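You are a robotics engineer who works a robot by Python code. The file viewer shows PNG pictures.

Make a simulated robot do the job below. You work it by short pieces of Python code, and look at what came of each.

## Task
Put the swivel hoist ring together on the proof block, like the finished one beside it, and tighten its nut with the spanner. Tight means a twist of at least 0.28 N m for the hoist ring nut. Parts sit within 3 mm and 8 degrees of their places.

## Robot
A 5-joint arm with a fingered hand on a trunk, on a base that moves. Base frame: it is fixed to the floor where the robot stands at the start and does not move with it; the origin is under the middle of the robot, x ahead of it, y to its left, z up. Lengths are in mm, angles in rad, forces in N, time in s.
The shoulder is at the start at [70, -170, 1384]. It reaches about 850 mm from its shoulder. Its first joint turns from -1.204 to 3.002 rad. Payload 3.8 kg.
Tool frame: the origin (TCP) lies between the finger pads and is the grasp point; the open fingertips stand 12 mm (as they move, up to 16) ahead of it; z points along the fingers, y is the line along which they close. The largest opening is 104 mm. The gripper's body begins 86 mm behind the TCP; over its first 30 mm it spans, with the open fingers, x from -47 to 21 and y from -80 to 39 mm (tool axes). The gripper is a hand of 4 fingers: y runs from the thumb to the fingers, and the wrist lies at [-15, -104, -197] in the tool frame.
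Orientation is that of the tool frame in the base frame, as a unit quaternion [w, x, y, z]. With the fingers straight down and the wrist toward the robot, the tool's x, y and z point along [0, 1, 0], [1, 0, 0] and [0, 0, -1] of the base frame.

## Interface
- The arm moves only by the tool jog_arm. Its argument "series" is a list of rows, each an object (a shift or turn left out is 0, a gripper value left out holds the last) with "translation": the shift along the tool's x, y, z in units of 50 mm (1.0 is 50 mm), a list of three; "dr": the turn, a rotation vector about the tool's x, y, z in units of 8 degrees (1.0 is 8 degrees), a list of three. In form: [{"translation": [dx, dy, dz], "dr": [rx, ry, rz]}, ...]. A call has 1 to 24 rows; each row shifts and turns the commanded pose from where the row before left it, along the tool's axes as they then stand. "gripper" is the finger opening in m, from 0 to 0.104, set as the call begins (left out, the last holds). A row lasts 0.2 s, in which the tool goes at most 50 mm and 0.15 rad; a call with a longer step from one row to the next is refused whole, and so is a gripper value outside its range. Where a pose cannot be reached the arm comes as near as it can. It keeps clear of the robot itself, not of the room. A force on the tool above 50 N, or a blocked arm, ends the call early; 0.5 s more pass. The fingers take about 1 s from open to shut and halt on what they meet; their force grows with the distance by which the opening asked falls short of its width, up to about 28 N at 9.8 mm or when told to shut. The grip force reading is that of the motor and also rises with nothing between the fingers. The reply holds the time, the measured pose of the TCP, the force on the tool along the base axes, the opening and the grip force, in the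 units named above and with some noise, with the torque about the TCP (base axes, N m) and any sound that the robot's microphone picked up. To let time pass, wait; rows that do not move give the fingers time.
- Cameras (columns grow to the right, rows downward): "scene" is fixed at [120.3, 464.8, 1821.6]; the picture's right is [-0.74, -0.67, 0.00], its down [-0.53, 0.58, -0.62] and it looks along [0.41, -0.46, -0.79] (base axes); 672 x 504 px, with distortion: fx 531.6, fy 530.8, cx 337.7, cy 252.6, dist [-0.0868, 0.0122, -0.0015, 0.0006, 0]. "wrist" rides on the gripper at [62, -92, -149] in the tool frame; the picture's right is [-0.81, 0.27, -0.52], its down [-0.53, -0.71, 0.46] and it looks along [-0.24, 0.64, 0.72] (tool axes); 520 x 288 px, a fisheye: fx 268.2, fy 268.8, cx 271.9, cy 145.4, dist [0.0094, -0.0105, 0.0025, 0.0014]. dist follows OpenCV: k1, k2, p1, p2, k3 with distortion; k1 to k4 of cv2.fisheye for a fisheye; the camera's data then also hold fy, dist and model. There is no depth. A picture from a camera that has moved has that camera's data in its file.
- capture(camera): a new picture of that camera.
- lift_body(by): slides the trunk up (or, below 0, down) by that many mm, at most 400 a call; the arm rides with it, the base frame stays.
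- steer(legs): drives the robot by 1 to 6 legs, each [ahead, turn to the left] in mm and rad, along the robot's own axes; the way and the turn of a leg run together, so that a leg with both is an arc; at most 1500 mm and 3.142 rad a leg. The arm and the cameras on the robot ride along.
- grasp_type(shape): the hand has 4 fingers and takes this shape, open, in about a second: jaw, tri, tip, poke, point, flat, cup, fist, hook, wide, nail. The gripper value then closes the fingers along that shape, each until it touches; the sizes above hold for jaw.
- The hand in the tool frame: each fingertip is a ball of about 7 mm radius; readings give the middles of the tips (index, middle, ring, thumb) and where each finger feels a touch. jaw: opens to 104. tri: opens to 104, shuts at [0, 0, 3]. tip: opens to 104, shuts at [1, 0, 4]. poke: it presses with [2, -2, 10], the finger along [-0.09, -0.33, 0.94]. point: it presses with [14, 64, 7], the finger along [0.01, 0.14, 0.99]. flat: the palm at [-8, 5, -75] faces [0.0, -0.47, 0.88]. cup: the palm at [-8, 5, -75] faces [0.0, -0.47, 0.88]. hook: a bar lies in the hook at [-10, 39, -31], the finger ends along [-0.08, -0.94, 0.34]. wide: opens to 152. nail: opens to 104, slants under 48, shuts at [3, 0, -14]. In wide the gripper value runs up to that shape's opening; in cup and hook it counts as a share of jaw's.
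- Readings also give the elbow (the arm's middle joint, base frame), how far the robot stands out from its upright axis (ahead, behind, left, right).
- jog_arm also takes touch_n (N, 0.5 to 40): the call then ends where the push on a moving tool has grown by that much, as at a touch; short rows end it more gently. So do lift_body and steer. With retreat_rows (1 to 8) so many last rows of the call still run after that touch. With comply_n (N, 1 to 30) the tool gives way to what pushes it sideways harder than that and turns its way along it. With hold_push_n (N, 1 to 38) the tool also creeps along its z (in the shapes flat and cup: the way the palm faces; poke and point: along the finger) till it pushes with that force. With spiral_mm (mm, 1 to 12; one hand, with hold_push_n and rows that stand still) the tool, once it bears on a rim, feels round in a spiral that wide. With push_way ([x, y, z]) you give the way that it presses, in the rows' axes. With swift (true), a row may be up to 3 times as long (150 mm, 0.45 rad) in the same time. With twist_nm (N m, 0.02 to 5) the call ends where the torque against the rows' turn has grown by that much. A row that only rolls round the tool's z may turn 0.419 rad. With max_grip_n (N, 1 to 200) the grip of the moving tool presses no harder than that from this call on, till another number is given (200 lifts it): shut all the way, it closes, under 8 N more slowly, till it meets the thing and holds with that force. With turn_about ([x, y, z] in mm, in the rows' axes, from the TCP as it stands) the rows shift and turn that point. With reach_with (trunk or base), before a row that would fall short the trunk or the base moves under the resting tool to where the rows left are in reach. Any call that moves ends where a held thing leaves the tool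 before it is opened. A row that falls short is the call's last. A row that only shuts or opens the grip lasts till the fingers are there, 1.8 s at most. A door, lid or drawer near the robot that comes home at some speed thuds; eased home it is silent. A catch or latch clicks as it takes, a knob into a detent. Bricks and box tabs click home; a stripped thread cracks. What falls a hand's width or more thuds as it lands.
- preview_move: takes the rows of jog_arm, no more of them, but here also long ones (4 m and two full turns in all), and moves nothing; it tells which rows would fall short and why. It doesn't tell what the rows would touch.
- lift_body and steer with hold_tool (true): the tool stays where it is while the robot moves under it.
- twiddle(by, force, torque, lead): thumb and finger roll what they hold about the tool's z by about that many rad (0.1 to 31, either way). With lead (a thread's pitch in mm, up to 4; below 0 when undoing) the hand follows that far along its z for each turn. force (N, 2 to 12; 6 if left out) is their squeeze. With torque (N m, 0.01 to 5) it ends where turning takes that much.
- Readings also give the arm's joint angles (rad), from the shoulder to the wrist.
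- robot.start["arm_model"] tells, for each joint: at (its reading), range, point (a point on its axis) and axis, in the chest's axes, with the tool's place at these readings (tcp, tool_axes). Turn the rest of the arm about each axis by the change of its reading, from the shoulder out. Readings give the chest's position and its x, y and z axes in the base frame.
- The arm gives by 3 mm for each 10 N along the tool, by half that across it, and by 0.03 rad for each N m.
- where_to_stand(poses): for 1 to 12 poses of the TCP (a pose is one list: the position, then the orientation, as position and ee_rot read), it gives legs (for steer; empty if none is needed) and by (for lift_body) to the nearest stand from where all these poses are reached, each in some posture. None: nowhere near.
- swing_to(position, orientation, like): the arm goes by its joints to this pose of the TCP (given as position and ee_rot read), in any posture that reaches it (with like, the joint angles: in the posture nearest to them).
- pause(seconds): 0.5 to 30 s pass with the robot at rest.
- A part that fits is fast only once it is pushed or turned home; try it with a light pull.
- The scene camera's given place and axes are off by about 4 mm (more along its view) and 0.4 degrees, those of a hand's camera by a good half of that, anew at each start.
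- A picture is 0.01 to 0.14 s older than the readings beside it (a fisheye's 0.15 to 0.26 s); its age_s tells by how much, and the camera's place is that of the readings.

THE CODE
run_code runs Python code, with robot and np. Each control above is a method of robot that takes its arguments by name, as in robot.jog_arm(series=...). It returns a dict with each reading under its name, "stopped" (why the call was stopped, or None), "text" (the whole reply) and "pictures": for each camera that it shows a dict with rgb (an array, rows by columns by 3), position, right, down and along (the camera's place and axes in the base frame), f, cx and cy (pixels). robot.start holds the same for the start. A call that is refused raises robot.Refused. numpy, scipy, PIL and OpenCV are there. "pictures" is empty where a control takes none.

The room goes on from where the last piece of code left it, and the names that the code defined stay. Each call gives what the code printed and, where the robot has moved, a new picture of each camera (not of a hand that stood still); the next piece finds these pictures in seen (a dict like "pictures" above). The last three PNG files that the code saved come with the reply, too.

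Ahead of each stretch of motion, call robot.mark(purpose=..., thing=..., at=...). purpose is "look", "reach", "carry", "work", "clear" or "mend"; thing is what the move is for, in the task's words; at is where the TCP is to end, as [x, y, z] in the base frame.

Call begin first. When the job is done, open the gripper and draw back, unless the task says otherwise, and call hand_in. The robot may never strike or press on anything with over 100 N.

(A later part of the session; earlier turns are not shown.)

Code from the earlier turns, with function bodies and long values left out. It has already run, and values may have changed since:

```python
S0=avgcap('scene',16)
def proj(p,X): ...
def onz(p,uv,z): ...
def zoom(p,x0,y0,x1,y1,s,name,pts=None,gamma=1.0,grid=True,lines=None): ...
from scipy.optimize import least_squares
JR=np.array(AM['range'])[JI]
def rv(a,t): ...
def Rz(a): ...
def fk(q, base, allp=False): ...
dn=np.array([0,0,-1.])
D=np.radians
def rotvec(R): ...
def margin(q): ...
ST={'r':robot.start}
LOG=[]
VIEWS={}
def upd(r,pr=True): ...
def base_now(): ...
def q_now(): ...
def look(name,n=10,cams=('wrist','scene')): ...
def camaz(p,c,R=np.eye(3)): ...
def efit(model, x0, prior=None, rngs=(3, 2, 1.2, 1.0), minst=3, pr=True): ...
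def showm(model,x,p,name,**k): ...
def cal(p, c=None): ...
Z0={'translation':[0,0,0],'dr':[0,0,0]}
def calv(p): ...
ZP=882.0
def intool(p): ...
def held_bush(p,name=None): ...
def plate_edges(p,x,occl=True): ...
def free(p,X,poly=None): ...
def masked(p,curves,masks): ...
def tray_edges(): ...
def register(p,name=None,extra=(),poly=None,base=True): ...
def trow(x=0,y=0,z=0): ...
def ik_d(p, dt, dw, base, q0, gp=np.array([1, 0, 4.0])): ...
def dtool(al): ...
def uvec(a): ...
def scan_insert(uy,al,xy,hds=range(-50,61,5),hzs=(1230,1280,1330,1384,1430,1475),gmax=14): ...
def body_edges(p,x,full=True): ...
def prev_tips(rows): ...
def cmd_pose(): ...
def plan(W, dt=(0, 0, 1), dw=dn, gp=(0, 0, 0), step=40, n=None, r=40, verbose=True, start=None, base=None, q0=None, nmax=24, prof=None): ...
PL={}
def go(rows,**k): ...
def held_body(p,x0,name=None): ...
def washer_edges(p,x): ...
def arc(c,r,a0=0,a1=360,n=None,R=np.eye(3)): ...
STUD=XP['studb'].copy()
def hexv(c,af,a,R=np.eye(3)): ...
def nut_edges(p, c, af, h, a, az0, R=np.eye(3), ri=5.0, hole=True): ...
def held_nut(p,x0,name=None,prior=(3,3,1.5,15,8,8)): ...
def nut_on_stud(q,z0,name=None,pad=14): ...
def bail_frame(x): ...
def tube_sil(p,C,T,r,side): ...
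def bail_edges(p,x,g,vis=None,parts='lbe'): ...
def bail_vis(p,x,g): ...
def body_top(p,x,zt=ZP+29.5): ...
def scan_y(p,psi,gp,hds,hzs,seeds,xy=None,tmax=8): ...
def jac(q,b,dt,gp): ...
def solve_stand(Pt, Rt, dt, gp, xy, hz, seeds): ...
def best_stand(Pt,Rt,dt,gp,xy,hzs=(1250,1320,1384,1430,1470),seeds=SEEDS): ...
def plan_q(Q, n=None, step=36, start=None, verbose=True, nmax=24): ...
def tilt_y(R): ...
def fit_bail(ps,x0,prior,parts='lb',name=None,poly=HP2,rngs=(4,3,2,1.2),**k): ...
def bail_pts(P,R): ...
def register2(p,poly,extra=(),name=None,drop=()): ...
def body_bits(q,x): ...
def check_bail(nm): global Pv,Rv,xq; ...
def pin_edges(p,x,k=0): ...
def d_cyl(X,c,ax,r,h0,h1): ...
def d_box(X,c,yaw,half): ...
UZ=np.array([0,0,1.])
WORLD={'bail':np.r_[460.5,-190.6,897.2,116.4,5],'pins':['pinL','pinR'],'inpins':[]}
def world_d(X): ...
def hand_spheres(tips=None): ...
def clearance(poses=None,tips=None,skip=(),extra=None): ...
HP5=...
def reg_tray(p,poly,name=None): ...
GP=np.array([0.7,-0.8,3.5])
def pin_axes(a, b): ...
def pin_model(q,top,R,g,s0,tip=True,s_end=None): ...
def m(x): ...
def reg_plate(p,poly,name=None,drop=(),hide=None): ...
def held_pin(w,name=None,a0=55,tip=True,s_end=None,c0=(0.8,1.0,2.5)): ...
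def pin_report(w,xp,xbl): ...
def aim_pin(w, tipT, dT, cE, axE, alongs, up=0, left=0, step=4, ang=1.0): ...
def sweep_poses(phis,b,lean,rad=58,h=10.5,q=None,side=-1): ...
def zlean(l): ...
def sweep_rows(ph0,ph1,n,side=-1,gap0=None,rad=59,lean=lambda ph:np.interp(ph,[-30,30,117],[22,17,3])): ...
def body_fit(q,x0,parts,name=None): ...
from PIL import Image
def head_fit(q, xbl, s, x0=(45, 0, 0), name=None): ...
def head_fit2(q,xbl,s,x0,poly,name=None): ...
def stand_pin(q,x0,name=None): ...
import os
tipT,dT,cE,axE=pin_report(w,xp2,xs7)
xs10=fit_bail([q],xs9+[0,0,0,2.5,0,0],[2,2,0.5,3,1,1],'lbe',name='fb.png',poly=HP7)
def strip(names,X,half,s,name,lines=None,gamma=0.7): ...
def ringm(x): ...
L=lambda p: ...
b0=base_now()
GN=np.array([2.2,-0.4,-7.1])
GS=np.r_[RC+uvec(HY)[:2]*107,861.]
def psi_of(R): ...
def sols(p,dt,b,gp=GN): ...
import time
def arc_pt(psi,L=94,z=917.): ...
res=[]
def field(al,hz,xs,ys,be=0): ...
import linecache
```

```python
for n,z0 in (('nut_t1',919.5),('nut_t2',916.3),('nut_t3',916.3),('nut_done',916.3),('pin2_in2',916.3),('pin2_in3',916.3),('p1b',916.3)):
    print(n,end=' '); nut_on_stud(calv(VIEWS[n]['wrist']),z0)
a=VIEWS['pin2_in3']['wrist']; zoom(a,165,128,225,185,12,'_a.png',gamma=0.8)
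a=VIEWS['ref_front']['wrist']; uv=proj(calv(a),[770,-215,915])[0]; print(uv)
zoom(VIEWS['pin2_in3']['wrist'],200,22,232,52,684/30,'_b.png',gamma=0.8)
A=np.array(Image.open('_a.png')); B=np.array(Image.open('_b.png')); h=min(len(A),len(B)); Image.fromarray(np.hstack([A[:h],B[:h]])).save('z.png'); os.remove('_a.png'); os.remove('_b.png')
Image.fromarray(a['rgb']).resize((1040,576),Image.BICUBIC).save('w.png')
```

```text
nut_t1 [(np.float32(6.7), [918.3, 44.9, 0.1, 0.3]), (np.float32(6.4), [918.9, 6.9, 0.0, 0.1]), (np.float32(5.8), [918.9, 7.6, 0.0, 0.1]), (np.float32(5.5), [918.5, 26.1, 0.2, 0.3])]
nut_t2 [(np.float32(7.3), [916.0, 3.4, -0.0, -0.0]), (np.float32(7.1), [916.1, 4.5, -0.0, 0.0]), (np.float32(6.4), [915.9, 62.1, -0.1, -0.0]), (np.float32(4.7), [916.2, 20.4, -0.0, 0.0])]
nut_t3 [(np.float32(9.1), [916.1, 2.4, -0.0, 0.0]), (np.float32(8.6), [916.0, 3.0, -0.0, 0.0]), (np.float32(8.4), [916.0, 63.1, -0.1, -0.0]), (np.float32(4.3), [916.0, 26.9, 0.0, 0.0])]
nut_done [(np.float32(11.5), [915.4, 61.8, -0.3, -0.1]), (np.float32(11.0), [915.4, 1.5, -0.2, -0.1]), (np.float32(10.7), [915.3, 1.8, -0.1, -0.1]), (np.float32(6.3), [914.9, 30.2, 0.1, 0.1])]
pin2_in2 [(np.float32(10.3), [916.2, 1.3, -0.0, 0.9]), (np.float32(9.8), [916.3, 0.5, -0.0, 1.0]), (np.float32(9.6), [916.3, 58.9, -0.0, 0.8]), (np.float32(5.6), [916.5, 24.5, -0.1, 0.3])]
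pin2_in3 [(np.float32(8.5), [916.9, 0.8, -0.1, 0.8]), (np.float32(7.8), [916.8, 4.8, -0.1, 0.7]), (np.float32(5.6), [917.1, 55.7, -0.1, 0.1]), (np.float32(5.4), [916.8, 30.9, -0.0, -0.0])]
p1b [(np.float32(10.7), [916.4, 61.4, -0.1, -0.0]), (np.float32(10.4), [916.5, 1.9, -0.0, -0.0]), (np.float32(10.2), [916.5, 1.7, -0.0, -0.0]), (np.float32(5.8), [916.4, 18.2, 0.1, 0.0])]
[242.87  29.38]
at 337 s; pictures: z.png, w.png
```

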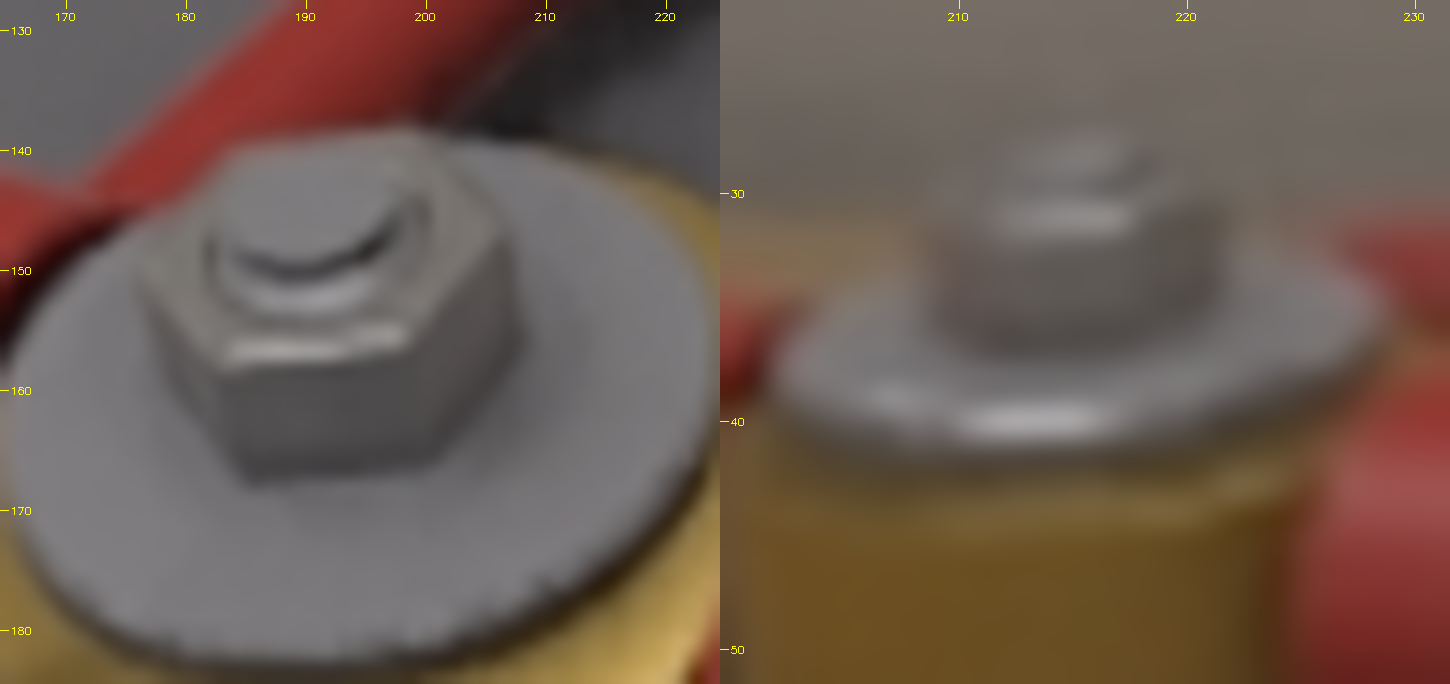

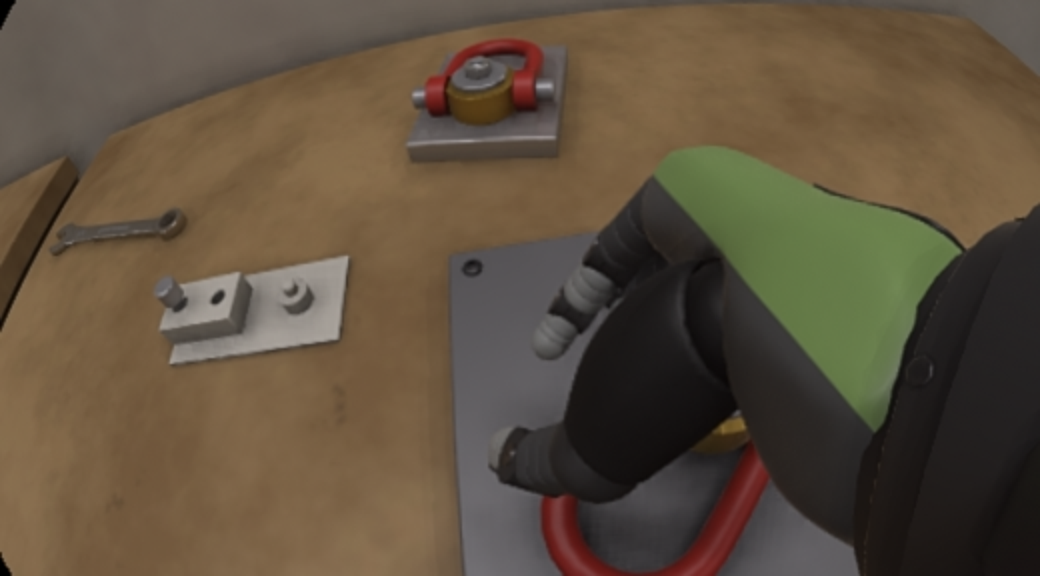

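```python
from scipy.optimize import minimize
def Rgrip(psi,al,be=0):
    # tool orientation for a level spanner: closing axis at psi, tool tilted by al about it, by be about the handle
    y=uvec(psi); x=uvec(psi+90); R=np.c_[x,y,dn]
    if np.linalg.det(R)<0: raise ValueError
    return R@rv(np.array([1.,0,0]),D(be))@rv(np.array([0,1.,0]),D(-al))
print(Rgrip(0,20)@dtool(20))
def ik6(p,Rt,b,q0,gp=GN,wt=(1,1,1)):
    def f(q):
        P,R=fk(q,b); return np.r_[(P+R@gp-p),20*rotvec(R@Rt.T)*wt]
    r=least_squares(f,np.clip(q0,JR[:,0]+1e-4,JR[:,1]-1e-4),bounds=(JR[:,0],JR[:,1]),max_nfev=30)
    P,R=fk(r.x,b); return r.x,np.linalg.norm(P+R@gp-p),np.degrees(rotvec(R@Rt.T))
# in the chest frame: nut at (nx,ny); side +1: nut on the tool's +x side
def stroke_eval(nx,ny,hz,al,ps0,side,q0,L,sw=(0,20,40,60),be=0):
    b=np.array([0,0,0,hz]); q=q0; out=[]
    for d in sw:
        ps=ps0-d; p=np.r_[np.array([nx,ny])-side*L*uvec(ps+90)[:2],917.]
        q,e,r=ik6(p,Rgrip(ps,al,be),b,q); out.append((q,e,r))
    return out
t0=time.time(); best={}
rng=np.random.default_rng(0)
for side,L in ((1,94),(-1,107)):
    cands=[]
    for al in (-25,-12,0,12,25):
        for hz in (1330,1400,1480):
            b=np.array([0,0,0,hz])
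            for x in range(100,520,70):
                for y in range(-620,-150,70):
                    for qq,sv,ps in sols(np.array([x,y,917.]),dtool(al),b):
                        if margin(qq)<0.12: continue
                        n=np.array([x,y])+side*L*uvec(ps+90)[:2]
                        o=stroke_eval(n[0],n[1],hz,al,ps,side,qq,L,sw=(25,50))
                        if max(k[1] for k in o)<0.5 and min(margin(k[0]) for k in o)>0.08 and min(k[0][1] for k in o)>-0.15:
                            cands.append((np.linalg.norm(o[-1][2]),al,hz,n.round(),round(float(np.linalg.norm(n))),round(ps),o[-1][2].round(),qq,o[-1][0]))
    cands.sort(key=lambda t:t[0]); best[side]=cands; print('side',side,time.time()-t0)
    for c_ in cands[:22]: print('%.0f'%c_[0],c_[1:])
```

```text
[-0.  0. -1.]
side 1 32.731560945510864
0 (-25, 1400, array([ 401., -598.]), 720, -76, array([ 0., -0.,  0.]), array([-0.76,  1.2 ,  1.46, -0.46,  2.46]), array([-0.27,  0.76,  1.68, -1.58,  2.5 ]))
0 (12, 1400, array([ 304., -411.]), 512, -43, array([-0.,  0.,  0.]), array([-0.9 ,  1.16,  2.02, -1.07,  1.65]), array([-0.5 ,  0.65,  2.1 , -1.9 ,  1.79]))
0 (25, 1330, array([ 328., -332.]), 467, 33, array([ 0.,  0., -0.]), array([-0.82,  1.47,  2.01, -0.39,  0.76]), array([-0.7 ,  1.11,  2.27, -1.28,  1.02]))
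0 (12, 1480, array([ 301., -479.]), 565, -41, array([-0.,  0.,  0.]), array([-0.66,  0.91,  1.55, -0.7 ,  1.29]), array([-0.48,  0.67,  1.71, -1.51,  1.74]))
0 (0, 1400, array([ 319., -429.]), 535, -57, array([ 0., -0., -0.]), array([-0.98,  1.24,  2.01, -1.01,  2.08]), array([-0.48,  0.62,  2.1 , -1.89,  2.09]))
0 (0, 1400, array([ 330., -388.]), 509, -12, array([ 0.,  0., -0.]), array([-0.9 ,  1.33,  1.76, -0.32,  1.5 ]), array([-0.79,  0.96,  2.11, -1.24,  1.82]))
0 (12, 1400, array([ 312., -386.]), 497, -1, array([ 0.,  0., -0.]), array([-0.86,  1.27,  1.82, -0.44,  1.16]), array([-0.75,  0.95,  2.1 , -1.3 ,  1.52]))
1 (-12, 1480, array([ 334., -546.]), 640, -87, array([ 1., -0., -0.]), array([-0.63,  0.86,  1.57, -0.9 ,  2.13]), array([-0.21,  0.55,  1.54, -1.7 ,  2.48]))
1 (-25, 1400, array([ 384., -563.]), 681, -52, array([-1., -0.,  0.]), array([-0.74,  1.2 ,  1.25,  0.03,  2.14]), array([-0.64,  0.98,  1.82, -1.18,  2.55]))
1 (25, 1400, array([ 328., -458.]), 563, -11, array([-1., -0.,  0.]), array([-0.73,  1.17,  1.73, -0.67,  1.01]), array([-0.5 ,  0.85,  1.9 , -1.56,  1.29]))
2 (25, 1480, array([ 377., -554.]), 670, -46, array([ 2., -1., -0.]), array([-0.19,  0.78,  1.19, -0.87,  0.85]), array([ 0.02,  0.64,  1.17, -1.58,  1.38]))
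2 (-25, 1480, array([ 321., -667.]), 741, -120, array([ 1., -1., -0.]), array([-0.45,  0.81,  1.35, -1.04,  2.56]), array([ 0.2 ,  0.59,  0.9 , -1.62,  2.85]))
2 (-12, 1400, array([ 381., -488.]), 619, -49, array([-2., -0., -0.]), array([-0.88,  1.31,  1.63, -0.43,  2.11]), array([-0.51,  0.8 ,  1.96, -1.51,  2.18]))
2 (25, 1330, array([ 364., -387.]), 531, 10, array([-2., -1., -0.]), array([-0.83,  1.52,  1.94, -0.6 ,  1.11]), array([-0.48,  0.93,  2.16, -1.59,  1.04]))
3 (12, 1480, array([ 263., -459.]), 529, -14, array([ 2.,  1., -0.]), array([-0.74,  0.98,  1.46, -0.27,  1.02]), array([-0.74,  0.83,  1.75, -1.1 ,  1.61]))
3 (-12, 1330, array([ 419., -324.]), 529, -24, array([3., 1., 1.]), array([-0.91,  1.61,  2.  , -0.52,  2.07]), array([-0.44,  0.69,  2.33, -1.64,  1.74]))
3 (25, 1480, array([ 305., -552.]), 631, -44, array([-3.,  1.,  1.]), array([-0.47,  0.87,  1.34, -0.81,  1.06]), array([-0.24,  0.68,  1.38, -1.59,  1.49]))
4 (12, 1330, array([ 347., -322.]), 473, 21, array([-2., -3.,  1.]), array([-0.89,  1.65,  1.97, -0.34,  1.23]), array([-0.77,  1.17,  2.3 , -1.25,  1.4 ]))
4 (12, 1400, array([ 318., -456.]), 556, -5, array([-3., -3.,  1.]), array([-0.88,  1.34,  1.61, -0.26,  1.28]), array([-0.83,  1.12,  1.96, -1.16,  1.73]))
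4 (12, 1400, array([ 467., -586.]), 749, -113, array([-1., -4.,  1.]), array([ 0.28,  0.65,  1.14, -1.77,  1.6 ]), array([ 0.89,  0.53,  0.24, -1.72,  2.26]))
5 (25, 1400, array([ 294., -473.]), 557, -35, array([-4.,  1.,  1.]), array([-0.86,  1.2 ,  1.86, -1.02,  1.41]), array([-0.46,  0.76,  1.91, -1.87,  1.53]))
5 (-12, 1400, array([ 381., -418.]), 566, -49, array([5., 1., 0.]), array([-0.84,  1.2 ,  1.85, -0.66,  1.99]), array([-0.47,  0.66,  2.08, -1.64,  2.09]))
side -1 65.16746020317078
0 (0, 1480, array([ 183., -586.]), 614, 7, array([-0., -0., -0.]), array([-0.98,  1.02,  1.46,  0.2 ,  0.92]), array([-0.69,  0.9 ,  1.61, -0.59,  1.45]))
0 (-25, 1480, array([  93., -694.]), 700, -46, array([-0., -0.,  0.]), array([-0.67,  0.92,  0.82,  0.5 ,  1.78]), array([-0.54,  0.92,  0.95, -0.3 ,  2.37]))
0 (12, 1400, array([ 285., -529.]), 601, -63, array([ 0., -0.,  0.]), array([-0.12,  0.68,  1.7 , -1.48,  1.14]), array([ 0.33,  0.67,  1.05, -1.71,  1.56]))
0 (0, 1330, array([ 346., -523.]), 627, -105, array([-0.,  0., -0.]), array([ 0.32,  0.69,  1.34, -1.75,  1.57]), array([ 0.67,  0.74,  0.67, -1.85,  2.08]))
0 (12, 1480, array([ 243., -587.]), 635, 2, array([-0., -0., -0.]), array([-0.8 ,  0.94,  1.6 , -0.21,  0.78]), array([-0.33,  0.72,  1.52, -0.98,  1.09]))
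0 (25, 1400, array([ 290., -655.]), 716, -11, array([ 0., -0.,  0.]), array([-0.73,  1.17,  1.73, -0.67,  1.01]), array([ 0.09,  0.76,  1.26, -1.33,  0.85]))
0 (-25, 1480, array([ 215., -600.]), 638, -62, array([0., 0., 0.]), array([-0.54,  0.86,  1.32, -0.26,  1.89]), array([-0.21,  0.77,  1.14, -0.9 ,  2.29]))
1 (-25, 1330, array([ 275., -432.]), 512, -78, array([ 1., -0.,  0.]), array([-0.45,  0.85,  2.15, -1.34,  2.04]), array([-0.14,  0.74,  1.88, -1.89,  2.43]))
1 (-25, 1400, array([ 276., -503.]), 574, -77, array([ 1., -0.,  0.]), array([-0.45,  0.85,  1.79, -0.97,  2.03]), array([-0.11,  0.74,  1.52, -1.53,  2.41]))
1 (-25, 1400, array([ 275., -511.]), 581, -19, array([-0., -0., -0.]), array([-0.87,  1.18,  1.74, -0.04,  1.71]), array([-0.52,  0.9 ,  1.8 , -0.83,  2.  ]))
1 (12, 1400, array([ 257., -503.]), 564, -30, array([ 1., -0.,  0.]), array([-0.57,  0.81,  2.06, -1.15,  1.02]), array([-0.07,  0.66,  1.66, -1.66,  1.35]))
1 (-25, 1480, array([ 168., -629.]), 651, -42, array([ 1.,  0., -0.]), array([-0.71,  0.93,  1.18,  0.2 ,  1.74]), array([-0.48,  0.88,  1.22, -0.56,  2.26]))
1 (25, 1480, array([  84., -684.]), 689, -53, array([-0., -0.,  0.]), array([-0.66,  0.92,  1.42, -0.88,  1.33]), array([ 0.39,  0.81,  0.15, -0.92,  1.18]))
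1 (-12, 1480, array([ 273., -551.]), 615, -89, array([ 1., -1.,  0.]), array([-0.11,  0.67,  1.29, -1.03,  1.76]), array([ 0.3 ,  0.66,  0.7 , -1.29,  2.21]))
1 (0, 1400, array([ 290., -468.]), 551, -57, array([ 1., -0.,  0.]), array([-0.26,  0.63,  1.91, -1.36,  1.26]), array([ 0.08,  0.62,  1.49, -1.73,  1.76]))
1 (-12, 1400, array([ 282., -453.]), 534, -66, array([ 1., -0.,  0.]), array([-0.35,  0.68,  1.93, -1.24,  1.57]), array([-0.04,  0.65,  1.61, -1.69,  2.08]))
1 (-12, 1480, array([ 219., -536.]), 578, -59, array([-1.,  0., -0.]), array([-0.54,  0.78,  1.61, -0.7 ,  1.63]), array([-0.19,  0.7 ,  1.33, -1.23,  2.08]))
1 (-25, 1480, array([ 203., -622.]), 655, -89, array([-1.,  0., -0.]), array([-0.39,  0.84,  1.21, -0.56,  2.14]), array([ 0.04,  0.76,  0.76, -1.03,  2.45]))
1 (-12, 1480, array([ 134., -651.]), 665, -19, array([-1., -1.,  0.]), array([-0.87,  1.  ,  1.18,  0.34,  1.39]), array([-0.67,  0.96,  1.3 , -0.41,  1.98]))
1 (-12, 1330, array([ 226., -406.]), 464, -52, array([-1.,  0., -0.]), array([-0.68,  0.91,  2.37, -1.29,  1.71]), array([-0.29,  0.73,  2.14, -1.88,  2.06]))
1 (-25, 1330, array([ 350., -512.]), 620, -111, array([ 1., -1.,  0.]), array([ 0.05,  0.75,  1.59, -1.53,  2.09]), array([ 0.33,  0.74,  1.17, -1.89,  2.57]))
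1 (-12, 1480, array([ 190., -574.]), 605, -28, array([-1., -1., -0.]), array([-0.81,  0.94,  1.52, -0.12,  1.45]), array([-0.49,  0.82,  1.48, -0.81,  1.9 ]))
at 337 s; pictures: none, as the robot has not moved
```

```python
def stroke_cost(v,dist,ps0w,azw,q0,L=94,sw=(0,15,30,45,60,75),full=False):
    # v: heading (deg), hz, al ; nut at world azimuth azw and distance dist from the chest's axis
    h,hz,al=v[:3]; be=v[3] if len(v)>3 else 0; n=dist*uvec(azw-h)[:2]
    o=stroke_eval(n[0],n[1],hz,al,ps0w-h,1,q0,L,sw=sw,be=be)
    wts=np.array([3,1.5,1.2,1,0.8,0.4])[:len(sw)]
    r=np.concatenate([np.concatenate([k[2]*w_ for k,w_ in zip(o,wts)]),[k[1]*2 for k in o],[max(0,0.15-margin(k[0]))*60*w_ for k,w_ in zip(o,wts)],[be*0.5,max(0,abs(al)-20)*0.3]])
    return (o,r) if full else r
t0=time.time()
for xy in ((125,50),(85,47),(45,44),(5,41)):
    dv=STUD[:2]-np.array(xy); dist=np.linalg.norm(dv); azw=np.degrees(np.arctan2(dv[1],dv[0]))
    for ps0w,q0 in ((46.5,[-0.82,1.47,2.01,-0.39,0.76]),(-13.5,[-0.9,1.2,2.0,-1.0,1.6])):
        bst=None
        for v0 in ([azw+45,1330,20,0],[azw+52,1400,10,0]):
            r=least_squares(lambda v:stroke_cost(v,dist,ps0w,azw,np.array(q0)),v0,x_scale=[3,20,3,3],diff_step=None,bounds=([-90,1200,-35,-8],[120,1485,35,8]),max_nfev=14,jac='2-point') if False else None
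            v=np.array(v0,float); st=np.array([0.5,3,0.5,0.5])
            for it in range(7):
                f0=stroke_cost(v,dist,ps0w,azw,np.array(q0)); J=np.array([(stroke_cost(v+np.eye(4)[i]*st[i],dist,ps0w,azw,np.array(q0))-f0) for i in range(4)]).T
                dv_=-np.linalg.solve(J.T@J+0.01*np.eye(4),J.T@f0); dv_*=min(1,14/np.abs(dv_).max()); v=np.clip(v+dv_*st,[-90,1200,-35,-8],[120,1485,35,8])
            o,f=stroke_cost(v,dist,ps0w,azw,np.array(q0),full=True)
            if bst is None or f@f<bst[0]: bst=(f@f,v,o)
        print(xy,'d %.0f'%dist,ps0w,'v',bst[1],'res',[round(float(np.linalg.norm(k[2])),1) for k in bst[2]],'m',[round(margin(k[0]),2) for k in bst[2]],bst[2][0][0],bst[2][-2][0])
print(time.time()-t0)
```

```text
(125, 50) d 413 46.5 v [  11.17 1340.78   23.08    5.47] res [0.3, 1.2, 0.6, 0.2, 0.4, 2.0] m [0.24, 0.24, 0.24, 0.18, 0.13, 0.11] [-0.91  1.5   2.14 -0.52  0.75] [-0.75  0.97  2.38 -1.46  1.03]
(125, 50) d 413 -13.5 v [  17.58 1403.78   11.64    8.  ] res [0.4, 0.1, 0.2, 0.9, 1.6, 2.0] m [0.15, 0.21, 0.25, 0.22, 0.15, 0.0] [-1.    1.12  2.17 -1.04  1.47] [-0.69  0.53  2.29 -1.86  1.8 ]
(85, 47) d 444 46.5 v [  12.75 1328.55   24.55    2.53] res [0.2, 1.1, 0.0, 0.8, 0.5, 2.7] m [0.3, 0.29, 0.27, 0.2, 0.16, 0.14] [-0.85  1.51  2.09 -0.48  0.79] [-0.64  0.95  2.35 -1.51  0.97]
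(85, 47) d 444 -13.5 v [  21.47 1417.72   11.41    6.17] res [0.1, 0.3, 0.1, 0.4, 0.8, 1.2] m [0.21, 0.27, 0.34, 0.32, 0.15, 0.0] [-0.94  1.07  2.07 -1.    1.47] [-0.62  0.54  2.19 -1.86  1.84]
(45, 44) d 477 46.5 v [  16.21 1329.08   26.13    0.92] res [0.2, 1.2, 0.2, 1.0, 0.3, 2.6] m [0.34, 0.33, 0.34, 0.27, 0.23, 0.21] [-0.81  1.48  2.01 -0.44  0.79] [-0.58  0.95  2.28 -1.53  0.98]
(45, 44) d 477 -13.5 v [  26.12 1448.9     6.11    5.13] res [0.1, 0.0, 0.0, 0.3, 0.5, 0.1] m [0.25, 0.28, 0.35, 0.44, 0.31, 0.13] [-0.9   1.02  1.89 -0.81  1.53] [-0.62  0.56  2.05 -1.7   1.97]
(5, 41) d 511 46.5 v [  20.53 1336.94   27.89   -0.  ] res [0.2, 1.2, 0.1, 1.0, 0.0, 1.9] m [0.38, 0.36, 0.39, 0.37, 0.33, 0.24] [-0.77  1.42  1.91 -0.41  0.77] [-0.55  0.96  2.18 -1.52  1.  ]
(5, 41) d 511 -13.5 v [  28.95 1456.      4.85    2.94] res [0.0, 0.0, 0.0, 0.2, 0.3, 0.2] m [0.3, 0.34, 0.4, 0.5, 0.32, 0.14] [-0.85  1.01  1.79 -0.75  1.56] [-0.55  0.58  1.96 -1.69  2.  ]
36.163597106933594
at 337 s; pictures: none, as the robot has not moved
```

```python
def opt_stand(xy,ps0w,al,q0,v0,be=0,L=94,iters=7):
    dv=STUD[:2]-np.array(xy); dist=np.linalg.norm(dv); azw=np.degrees(np.arctan2(dv[1],dv[0]))
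    v=np.array(v0,float); st=np.array([0.5,3]); F=lambda v,full=False:stroke_cost([v[0],v[1],al,be],dist,ps0w,azw,np.array(q0),L=L,full=full)
    for it in range(iters):
        f0=F(v); J=np.array([F(v+np.eye(2)[i]*st[i])-f0 for i in range(2)]).T
        d=-np.linalg.solve(J.T@J+0.01*np.eye(2),J.T@f0); d*=min(1,12/np.abs(d).max()); v=np.clip(v+d*st,[-90,1200],[120,1485])
    o,f=F(v,True); return v,o
for ps0w,q0,v0 in ((46.5,[-0.82,1.47,2.01,-0.39,0.76],[11,1340]),(-13.5,[-0.9,1.2,2.0,-1.0,1.6],[17,1404])):
    for al in (0,6,12,18,24):
        v,o=opt_stand((125,49.5),ps0w,al,q0,v0)
        print(ps0w,al,v,'res',[round(float(np.linalg.norm(k[2])),1) for k in o],'m',[round(margin(k[0]),2) for k in o],o[0][0],o[-2][0],o[2][2],o[4][2])
for al in (6,12,18):
    for hz in (1280,1320,1360):
        line=[]
        for h in (60,64,68,72,76):
            b=np.r_[b0[:2],D(h),hz]; line.append('%d:'%h+'/'.join('%.0f(m%.2f sv%.0f)'%(x[2],margin(x[0]),x[1]) for x in sols(GS,dtool(al),b)))
        print(al,hz,' '.join(line))
```

```text
46.5 0 [  28.31 1456.11] res [3.6, 6.1, 13.3, 15.5, 15.3, 14.2] m [0.17, 0.1, 0.02, 0.0, 0.01, 0.04] [-0.98  1.11  1.57  0.16  0.85] [-1.14  1.07  1.95 -0.77  1.74] [ 3.12 12.86  0.81] [ 5.57 13.99 -2.84]
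46.5 6 [  22.38 1434.75] res [4.1, 5.2, 10.1, 11.5, 11.2, 10.5] m [0.22, 0.13, 0.09, 0.09, 0.1, 0.13] [-0.94  1.15  1.72  0.    0.75] [-1.05  1.07  2.05 -0.91  1.58] [ 0.16 10.09 -0.88] [ 4.43 10.05 -2.11]
46.5 12 [  11.61 1359.36] res [1.4, 5.9, 6.9, 5.9, 4.6, 4.7] m [0.23, 0.19, 0.19, 0.19, 0.2, 0.14] [-0.92  1.47  1.98 -0.19  0.87] [-0.93  1.18  2.32 -1.18  1.43] [-3.74  5.23 -2.54] [ 1.4   4.25 -1.01]
46.5 18 [   7.26 1323.39] res [0.7, 3.1, 2.9, 1.5, 1.8, 4.1] m [0.27, 0.27, 0.21, 0.15, 0.09, 0.05] [-0.88  1.57  2.11 -0.34  0.85] [-0.76  1.05  2.43 -1.37  1.12] [-1.67  1.96 -1.25] [ 1.12  1.38 -0.08]
46.5 24 [   7.24 1319.25] res [0.5, 1.7, 1.8, 2.3, 4.1, 6.9] m [0.32, 0.25, 0.18, 0.12, 0.08, 0.05] [-0.84  1.47  2.17 -0.46  0.69] [-0.67  0.94  2.44 -1.49  0.93] [-0.28  1.72 -0.55] [3.35 2.42 0.2 ]
-13.5 0 [   4.41 1365.73] res [0.3, 2.5, 5.8, 10.0, 14.4, 18.4] m [0.27, 0.19, 0.14, 0.1, 0.08, 0.02] [-0.86  1.13  2.24 -0.87  1.37] [-0.6   0.49  2.43 -1.78  1.63] [4.6  3.47 0.57] [14.15  2.43  0.96]
-13.5 6 [   5.99 1359.44] res [1.1, 3.1, 6.2, 10.0, 13.7, 17.5] m [0.22, 0.16, 0.11, 0.08, 0.08, 0.0] [-0.85  1.09  2.29 -1.04  1.3 ] [-0.55  0.48  2.43 -1.92  1.6 ] [5.46 2.93 0.44] [13.62  1.15 -0.01]
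-13.5 12 [   8.37 1351.76] res [2.6, 4.0, 6.6, 9.7, 12.7, 18.4] m [0.18, 0.13, 0.09, 0.07, 0.0, 0.0] [-0.85  1.1   2.33 -1.19  1.27] [-0.55  0.5   2.45 -2.01  1.6 ] [6.2  2.35 0.15] [12.55 -1.88  0.4 ]
-13.5 18 [  13.96 1349.7 ] res [5.1, 4.9, 6.1, 7.8, 12.0, 19.4] m [0.16, 0.11, 0.09, 0.04, 0.0, 0.0] [-0.95  1.2   2.36 -1.32  1.42] [-0.65  0.57  2.47 -2.01  1.71] [ 5.91  1.62 -0.52] [ 9.43 -6.94  2.69]
-13.5 24 [  18.32 1349.31] res [6.5, 5.6, 5.9, 7.0, 14.2, 22.3] m [0.14, 0.11, 0.1, 0.0, 0.0, 0.0] [-1.01  1.21  2.36 -1.42  1.48] [-0.72  0.62  2.48 -2.01  1.77] [ 5.71  0.93 -0.98] [  6.94 -11.21   5.22]
6 1280 60:-18(m0.59 sv91) 64:-31(m0.48 sv76) 68:-49(m0.39 sv60) 72:-64(m0.38 sv58) 76:55(m0.17 sv19)/-72(m0.29 sv72)
6 1320 60:-12(m0.76 sv88) 64:-24(m0.66 sv78) 68:-40(m0.56 sv63) 72:-55(m0.52 sv61) 76:-63(m0.27 sv75)
6 1360 60:-5(m0.87 sv78) 64:-15(m0.84 sv76) 68:-29(m0.73 sv69) 72:-43(m0.51 sv64) 76:-51(m0.26 sv69)
12 1280 60:-6(m0.64 sv96) 64:-18(m0.53 sv84) 68:-34(m0.44 sv67) 72:-50(m0.40 sv61) 76:67(m0.22 sv20)/-60(m0.36 sv72)
12 1320 60:-0(m0.80 sv91) 64:-11(m0.71 sv85) 68:-26(m0.61 sv70) 72:-41(m0.56 sv63) 76:-51(m0.34 sv74)
12 1360 60:6(m0.88 sv80) 64:-3(m0.86 sv79) 68:-15(m0.77 sv75) 72:-29(m0.59 sv65) 76:-39(m0.34 sv68)
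18 1280 60:7(m0.69 sv101) 64:-4(m0.60 sv93) 68:-19(m0.49 sv77) 72:-35(m0.42 sv66) 76:81(m0.28 sv26)/-46(m0.44 sv72)
18 1320 60:12(m0.86 sv95) 64:2(m0.77 sv91) 68:-10(m0.67 sv77) 72:-26(m0.59 sv67) 76:-38(m0.46 sv72)
18 1360 60:17(m0.92 sv84) 64:10(m0.91 sv83) 68:-1(m0.85 sv80) 72:-14(m0.70 sv67) 76:-26(m0.46 sv67)
at 337 s; pictures: none, as the robot has not moved
```

```python
E=onz(cal(S0),np.array([[97,219],[512,78],[175,473],[500,314]],float),860.7); nT=uvec(-20.4); b0=base_now(); print(E,(E[:,:2]-b0[:2])@nT[:2])
AL=20; DS=dtool(AL)
v,o=opt_stand((125,49.5),46.5,AL,[-0.82,1.47,2.01,-0.39,0.76],[7,1322]); print(v,[round(float(np.linalg.norm(k[2])),1) for k in o],[round(margin(k[0]),2) for k in o])
HZ=1322
for h in (72,73,74,75,76,77):
    b=np.r_[b0[:2],D(h),HZ]
    print(h,[(z,[(x[0].round(2).tolist(),round(x[2],1),round(x[1])) for x in sols(GS+UZ*z,DS,b)]) for z in (0,70)])
```

```text
[[1147.95  240.71  860.7 ]
 [ 697.   -966.48  860.7 ]
 [ 510.92  478.76  860.7 ]
 [ 264.91 -191.42  860.7 ]] [892.5  890.63 212.45 215.47]
[   7.17 1321.25] [0.6, 2.5, 2.2, 1.4, 2.4, 4.9] [0.29, 0.27, 0.2, 0.14, 0.08, 0.04]
72 [(0, [([0.4, 0.8, 0.8, -1.39, 1.08], np.float64(-19.8), 68)]), (70, [([-0.85, 1.57, 1.14, 0.34, 1.14], np.float64(88.1), 33), ([0.52, 0.85, 0.83, -1.67, 1.17], np.float64(-34.0), 69)])]
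73 [(0, [([0.43, 0.81, 0.74, -1.4, 1.13], np.float64(-23.5), 67)]), (70, [([-0.85, 1.55, 1.08, 0.43, 1.07], np.float64(92.5), 41), ([0.55, 0.86, 0.77, -1.68, 1.21], np.float64(-37.7), 68)])]
74 [(0, [([0.45, 0.82, 0.67, -1.41, 1.16], np.float64(-26.9), 67)]), (70, [([-0.85, 1.53, 1.03, 0.51, 1.02], np.float64(96.1), 47), ([0.57, 0.88, 0.7, -1.68, 1.24], np.float64(-41.1), 68)])]
75 [(0, [([0.48, 0.83, 0.61, -1.41, 1.19], np.float64(-30.0), 69)]), (70, [([-0.85, 1.52, 0.99, 0.58, 0.98], np.float64(99.1), 53), ([0.6, 0.89, 0.64, -1.68, 1.28], np.float64(-44.0), 70)])]
76 [(0, [([0.51, 0.84, 0.54, -1.4, 1.22], np.float64(-32.6), 71)]), (70, [([-0.85, 1.5, 0.95, 0.64, 0.94], np.float64(101.7), 58), ([0.62, 0.9, 0.57, -1.67, 1.3], np.float64(-46.6), 72)])]
77 [(0, [([0.53, 0.85, 0.48, -1.39, 1.24], np.float64(-34.7), 74)]), (70, [([-0.85, 1.49, 0.91, 0.69, 0.91], np.float64(103.9), 62), ([0.65, 0.91, 0.51, -1.65, 1.32], np.float64(-48.7), 74)])]
at 337 s; pictures: none, as the robot has not moved
```

```python
sA=cal(VIEWS['c0']['scene']); sB=cal(VIEWS['pin2_pre']['scene'])
def f(x):
    return np.r_[proj(sA,np.array([124.6,50.1,1469.5])+Rz(D(0.1))@x)[0]-[467,277],proj(sB,np.array([125,49.3,1469.7])+Rz(D(27.5))@x)[0]-[469,326]]
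r=least_squares(f,[100,100,-300]); print(r.x,r.fun)
print(ST['r']['stands out'],ST['r']['elbow'],robot.start.get('chest position'),robot.start.get('stands out'))
b=np.r_[b0[:2],D(75),HZ]
qpre,e,_=ik_d(GS+UZ*60,DS,dn,b,np.array([0.6,0.89,0.64,-1.68,1.28]),GN); print(qpre,psi_of(fk(qpre,b)[1]))
qn=q_now()
for f_ in (0,0.15,0.3,0.5,0.7,0.85,1):
    qq=qn+(qpre-qn)*f_; P,R,J=fk(qq,b0,True); print(f_,qq,P.round(),'r %.0f'%np.linalg.norm(P[:2]-b0[:2]),'az %.0f'%np.degrees(np.arctan2(*(P[:2]-b0[:2])[::-1])),R@DS)
```

```text
[ 126.9    54.12 -150.77] [-0.62  0.64  0.32 -0.78]
[318.0, 272.0, 309.0, 423.0] [58.5, -306.4, 1229.0] [0.8, -0.9, 1383.9] [404.0, 272.0, 309.0, 309.0]
[ 0.59  0.88  0.63 -1.64  1.27] -42.490644475331656
0 [-0.69  0.56  1.62  0.05  1.26] [ 436. -240.  898.] r 425 az -43 [ 0.42  0.7  -0.58]
0.15 [-0.5   0.61  1.47 -0.2   1.26] [ 488. -324.  869.] r 522 az -46 [ 0.43  0.52 -0.74]
0.3 [-0.31  0.65  1.32 -0.46  1.27] [ 529. -413.  868.] r 614 az -49 [ 0.41  0.32 -0.85]
0.5 [-0.05  0.72  1.12 -0.79  1.27] [ 555. -519.  902.] r 714 az -53 [ 0.34  0.07 -0.94]
0.7 [ 0.2   0.78  0.93 -1.13  1.27] [ 548. -592.  961.] r 769 az -57 [ 0.21 -0.07 -0.98]
0.85 [ 0.39  0.83  0.78 -1.39  1.27] [ 526. -617. 1011.] r 778 az -59 [ 0.09 -0.08 -0.99]
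1 [ 0.59  0.88  0.63 -1.64  1.27] [ 499. -613. 1062.] r 762 az -61 [-0. -0. -1.]
at 337 s; pictures: none, as the robot has not moved
```

```python
WORLD['bail']=np.r_[xs10[:2],897.8,xs10[3],5.]; WORLD['inpins']=[1,-1]
Pc,Rc=cmd_pose(); c,Rb=bail_frame(np.r_[xs10[:4],0]); u=Rb[:,1]
qa,e,_=ik_d(Pc+Rc@GP-u*14+UZ*12,dT,Rc@dT,b0,qn,GP); print(qa,e)
qb,e,_=ik_d(Pc+Rc@GP-u*32+UZ*62,dT,(Rc@dT-UZ*0.12)/np.linalg.norm(Rc@dT-UZ*0.12),b0,qa,GP); print(qb,e)
for qc in ([-0.35,0.65,2.0,-0.9,1.26],[-0.4,0.65,2.1,-0.9,1.26],[-0.3,0.7,2.05,-1.1,1.26]):
    P,R=fk(np.array(qc),b0); print(qc,P.round(),'r %.0f'%np.linalg.norm(P[:2]-b0[:2]),R@DS)
TIPO=[[0,20.5,4],[-8,-1.7,-58],[-25,-4,-66],[0,-21,3]]
qc=np.array([-0.4,0.65,2.08,-0.85,1.26])
rows=plan_q([qa,qb,qc],step=36,start=(Pc,Rc)); clearance(tips=TIPO); print(robot.preview_move(series=rows)['text'][:100])
```

```text
[-0.74  0.64  1.67  0.01  1.36] 1.2505552149377763e-12
[-0.89  0.95  1.95 -0.32  1.67] 1.0824674490095276e-13
[-0.35, 0.65, 2.0, -0.9, 1.26] [ 584. -265. 1018.] r 557 [ 0.47  0.42 -0.77]
[-0.4, 0.65, 2.1, -0.9, 1.26] [ 572. -238. 1036.] r 532 [ 0.47  0.47 -0.75]
[-0.3, 0.7, 2.05, -1.1, 1.26] [ 587. -290. 1041.] r 574 [ 0.45  0.32 -0.83]
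rows 11 max step 32.5 mm 0.105 rad margin 0.26
  path [[433, -245, 904], [429, -256, 917], [425, -266, 942], [422, -267, 961], [443, -267, 971], [473, -265, 984], [502, -260, 997], [531, -254, 1011], [555, -246, 1023], [570, -240, 1031], [577, -237, 1035]]
  clear ['5head-110', '16head-110', '38head-10', '52head-10', '57eyes10', '64eyes10', '75nut10', '92nut10', '109nut11', '120bail10', '124bail10']
every row is in reach
fingertips at the last pose, as now bent (base frame): [[589.0, -242.0, 1034.0
at 337 s; pictures: scene, wrist
```

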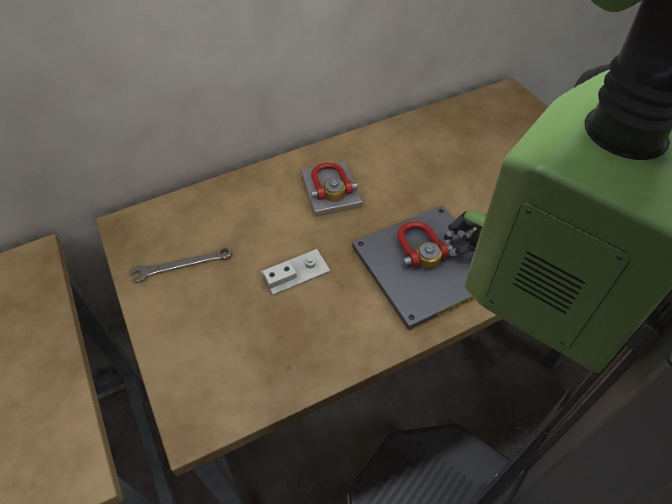

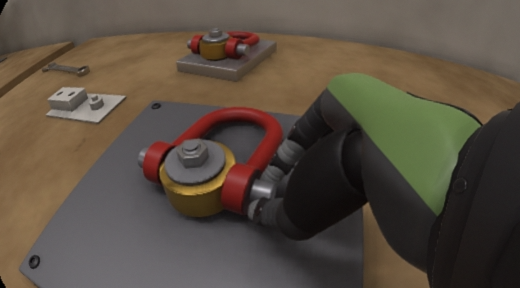

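```python
qa2,e,_=ik_d(Pc+Rc@GP-u*22+UZ*30,dT,Rc@dT,b0,qa,GP)
rows=plan_q([qa,qa2],n=5,start=(Pc,Rc))
robot.mark(purpose='clear',thing='second shoulder pin',at=[float(x) for x in PL['poses'][-1][0]])
ZR=Z0 if isinstance(Z0,dict) else Z0[0]
r=go([ZR]*3+rows,gripper=0.028)
upd(robot.pause(seconds=0.5),pr=False)
V=look('pin2_done',8); w=V['wrist']
q=reg_plate(w,HP5,hide=1)
xs11=fit_bail([q],xs10,[2,2,0.5,3,1,1],'lbe',name='fb.png',poly=HP5)
xh2=head_fit2(q,xs11,-1,np.array([43,0,0.]),HP5,'fh.png')
zoom(w,120,120,280,240,9,'z.png',gamma=0.7)
```

```text
rows 5 max step 9.9 mm 0.030 rad margin 0.36
  path [[435, -242, 901], [431, -249, 908], [429, -254, 915], [427, -258, 925], [427, -259, 929]]
t 339.9 P [ 425.7 -258.4  928.6] yaw -25.1 z [ 0.26  0.49 -0.83] F [-0.1 -0.2  0.2] T [-0.03 -0.05 -0.02] w 28.1 gf 0.1 stop None
   q [-0.8   0.74  1.75 -0.05  1.48] chest [ 125.7   50.4 1470.4] hd 4.2 tips [[0.2, 20.3, 4.0], [-9.1, -4.9, -47.0], [-25.1, -6.9, -55.8], [0.8, -22.0, 3.2]]
   >> joints allow a turn about the tool's z of: [0.349, 0.0]
fit [-0.07 -0.44 -0.76  1.8  -0.4  -0.88] rms 0.23 px n 78
fit [ 462.36 -188.49  897.88  -26.08    5.16    0.27] rms 0.36 px n 115
fit [43.64 -0.44 -0.  ] rms 0.47 px n 34
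at 340 s; pictures: scene, wrist, fb.png, fh.png, z.png
```

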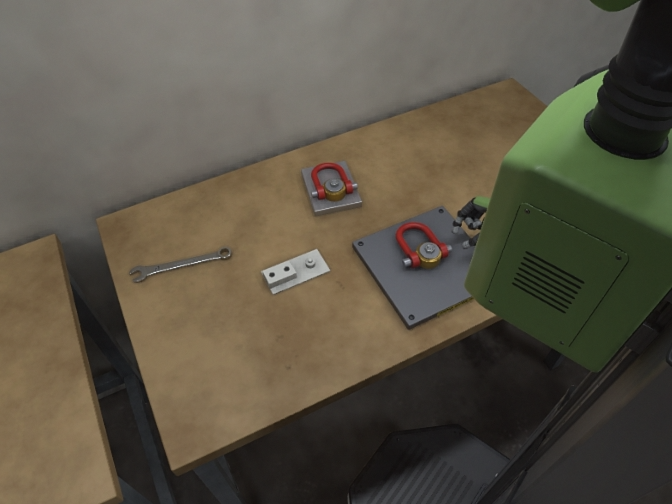

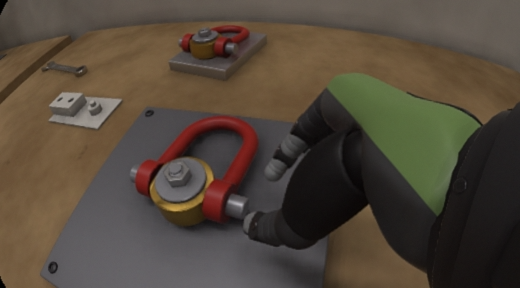

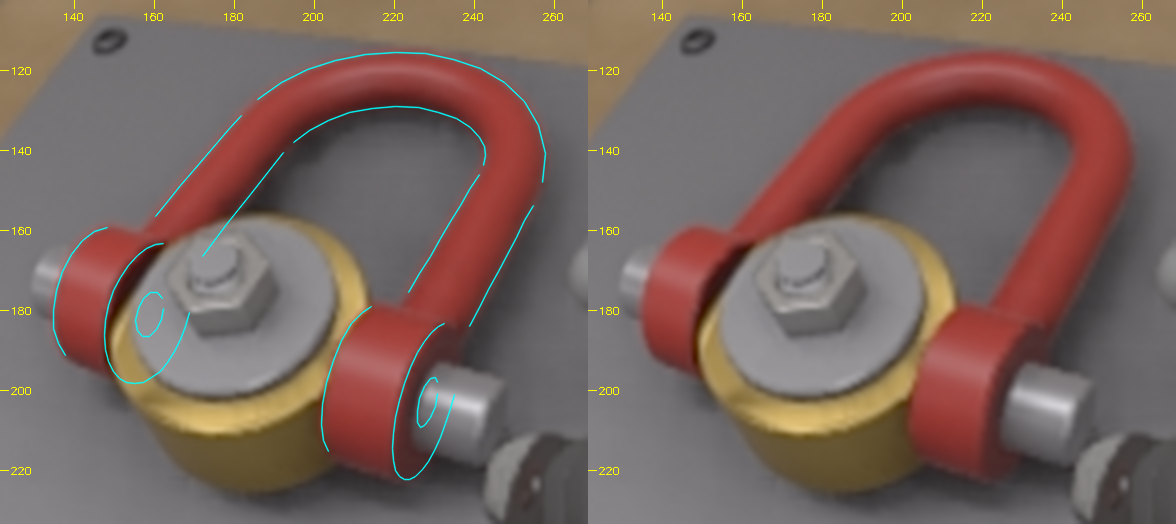

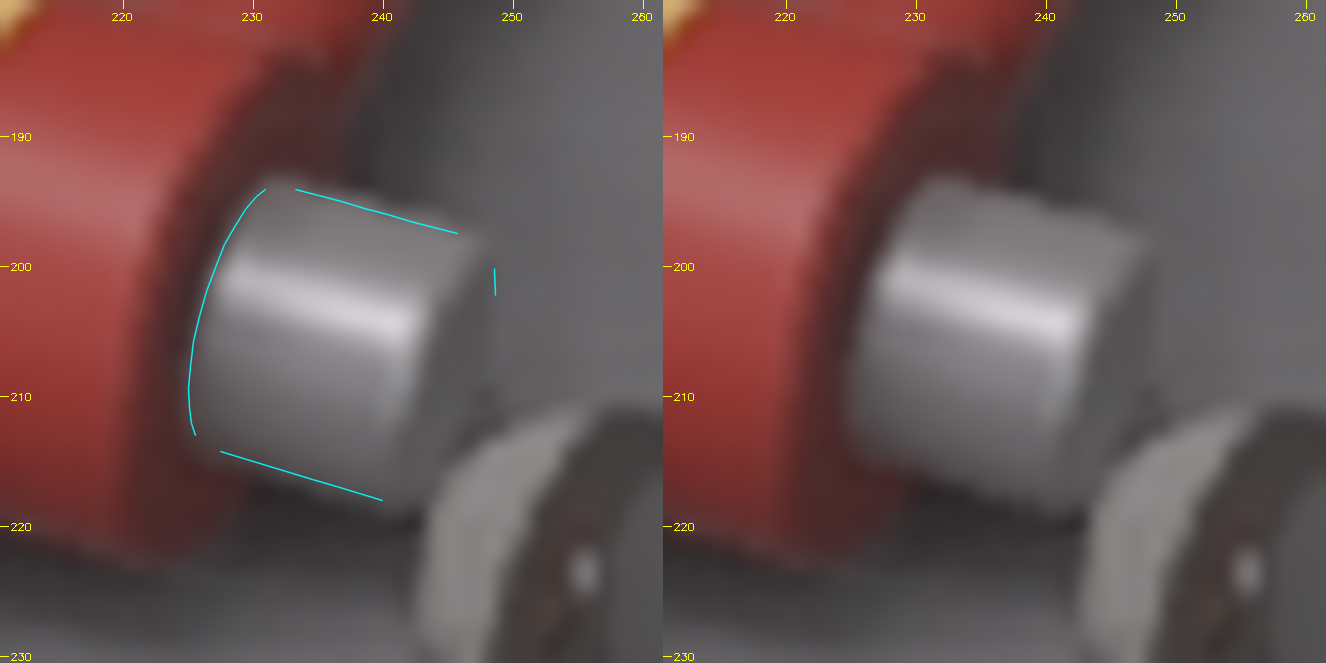

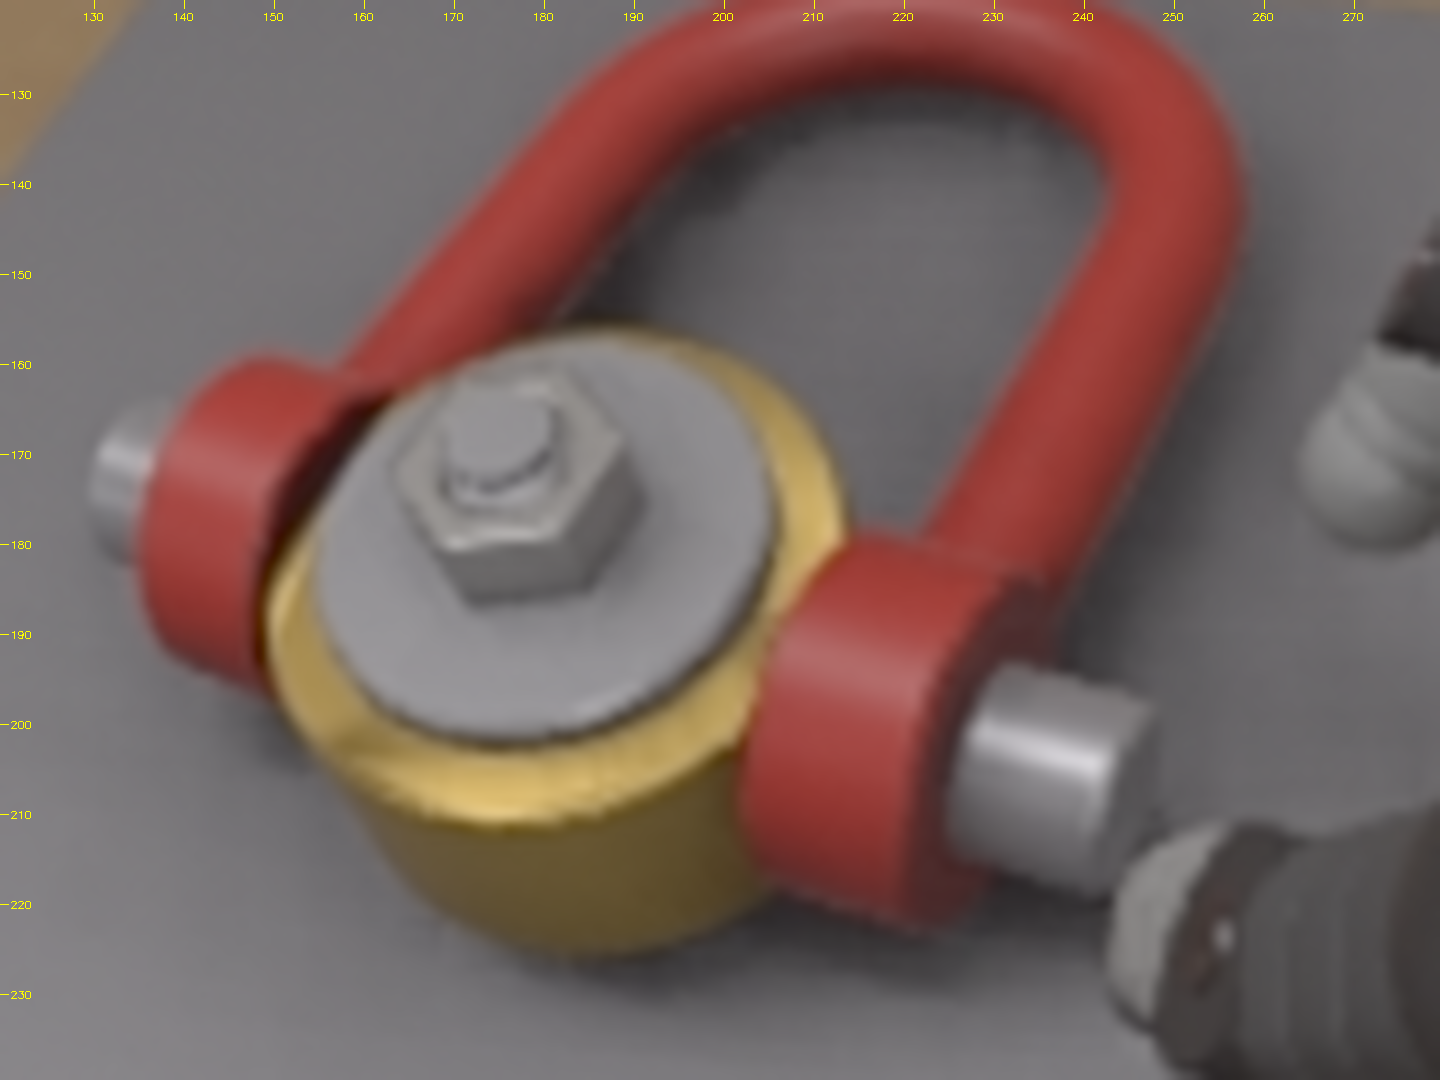

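```python
Vs=look('asm_s',40,cams=('scene',)); sA=cal(Vs['scene'])
def asm_fit(p,xbl,poly=None,name=None,pins=(1,-1),h0=(43.,43.)):
    # heads of both pins against the bail in one view
    c,R=bail_frame(xbl); out=[]
    def cur(x):
        o=[]
        for s,g in zip((1,-1),x):
            if s not in pins: continue
            d=-s*R[:,1]; e1=R[:,0]; Rp=np.c_[e1,np.cross(d,e1),d]; top=c-d*(g+13.8); az=camaz(p,top,Rp); facing=(np.array(p['position'])-top)@d<0
            o+=[arc(top+0.3*d,8.3,az+115,az+245,n=10,R=Rp),arc(top+13.8*d,8.4,az-60,az+60,n=10,R=Rp)] if facing else [arc(top+0.3*d,8.3,az-65,az+65,n=10,R=Rp)]
        return o
    x0=np.array(h0); mk=[free(p,X,poly) for X,_ in cur(x0)]; m=lambda x:masked(p,cur(x),mk)
    x=efit(m,x0,prior=[5,5],rngs=(2,1.5,1.2) if p['model']=='fisheye' else (1.2,1,0.8))
    if name: showm(m,x,p,name,pad=8)
    return x
print(asm_fit(q,xs11,HP5,'a1.png'))
xsS=fit_bail([sA],xs11,[2,2,0.3,2,0.5,0.5],'lbe',rngs=(1.5,1,0.8)); print(asm_fit(sA,xsS,None,'a2.png'))
def round_fit(p,z,r,spans,x0=None):
    m=lambda x:[(p,arc(np.r_[x,z],r,a,b)) for a,b in spans]
    return efit(m,STUD[:2] if x0 is None else x0,prior=[2,2],rngs=(2,1.5,1.2),pr=False)
az=camaz(q,STUD); print('az',az,'body top',round_fit(q,ZP+29.0,27.8,[(-75,10)]),'washer',round_fit(q,916.0,21.5,[(az+90,az+270)]))
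print('nut',nut_on_stud(q,916.3))
```

```text
fit [43.6  43.63] rms 0.39 px n 24
[43.6  43.63]
fit [ 461.99 -188.43  897.88  -26.92    5.07    0.26] rms 0.25 px n 100
fit [44.53 43.36] rms 0.19 px n 25
[44.53 43.36]
az -157.37100125179816 body top [ 460.37 -189.1 ] washer [ 461.47 -189.27]
[(np.float32(11.8), [915.9, 0.7, -0.0, 0.5]), (np.float32(11.2), [916.0, 59.5, -0.0, 0.4]), (np.float32(11.0), [916.0, 0.7, -0.0, 0.4]), (np.float32(4.7), [916.0, 33.7, -0.0, 0.1])]
nut [915.91   0.71  -0.01   0.51]
at 340 s; pictures: a1.png, a2.png
```

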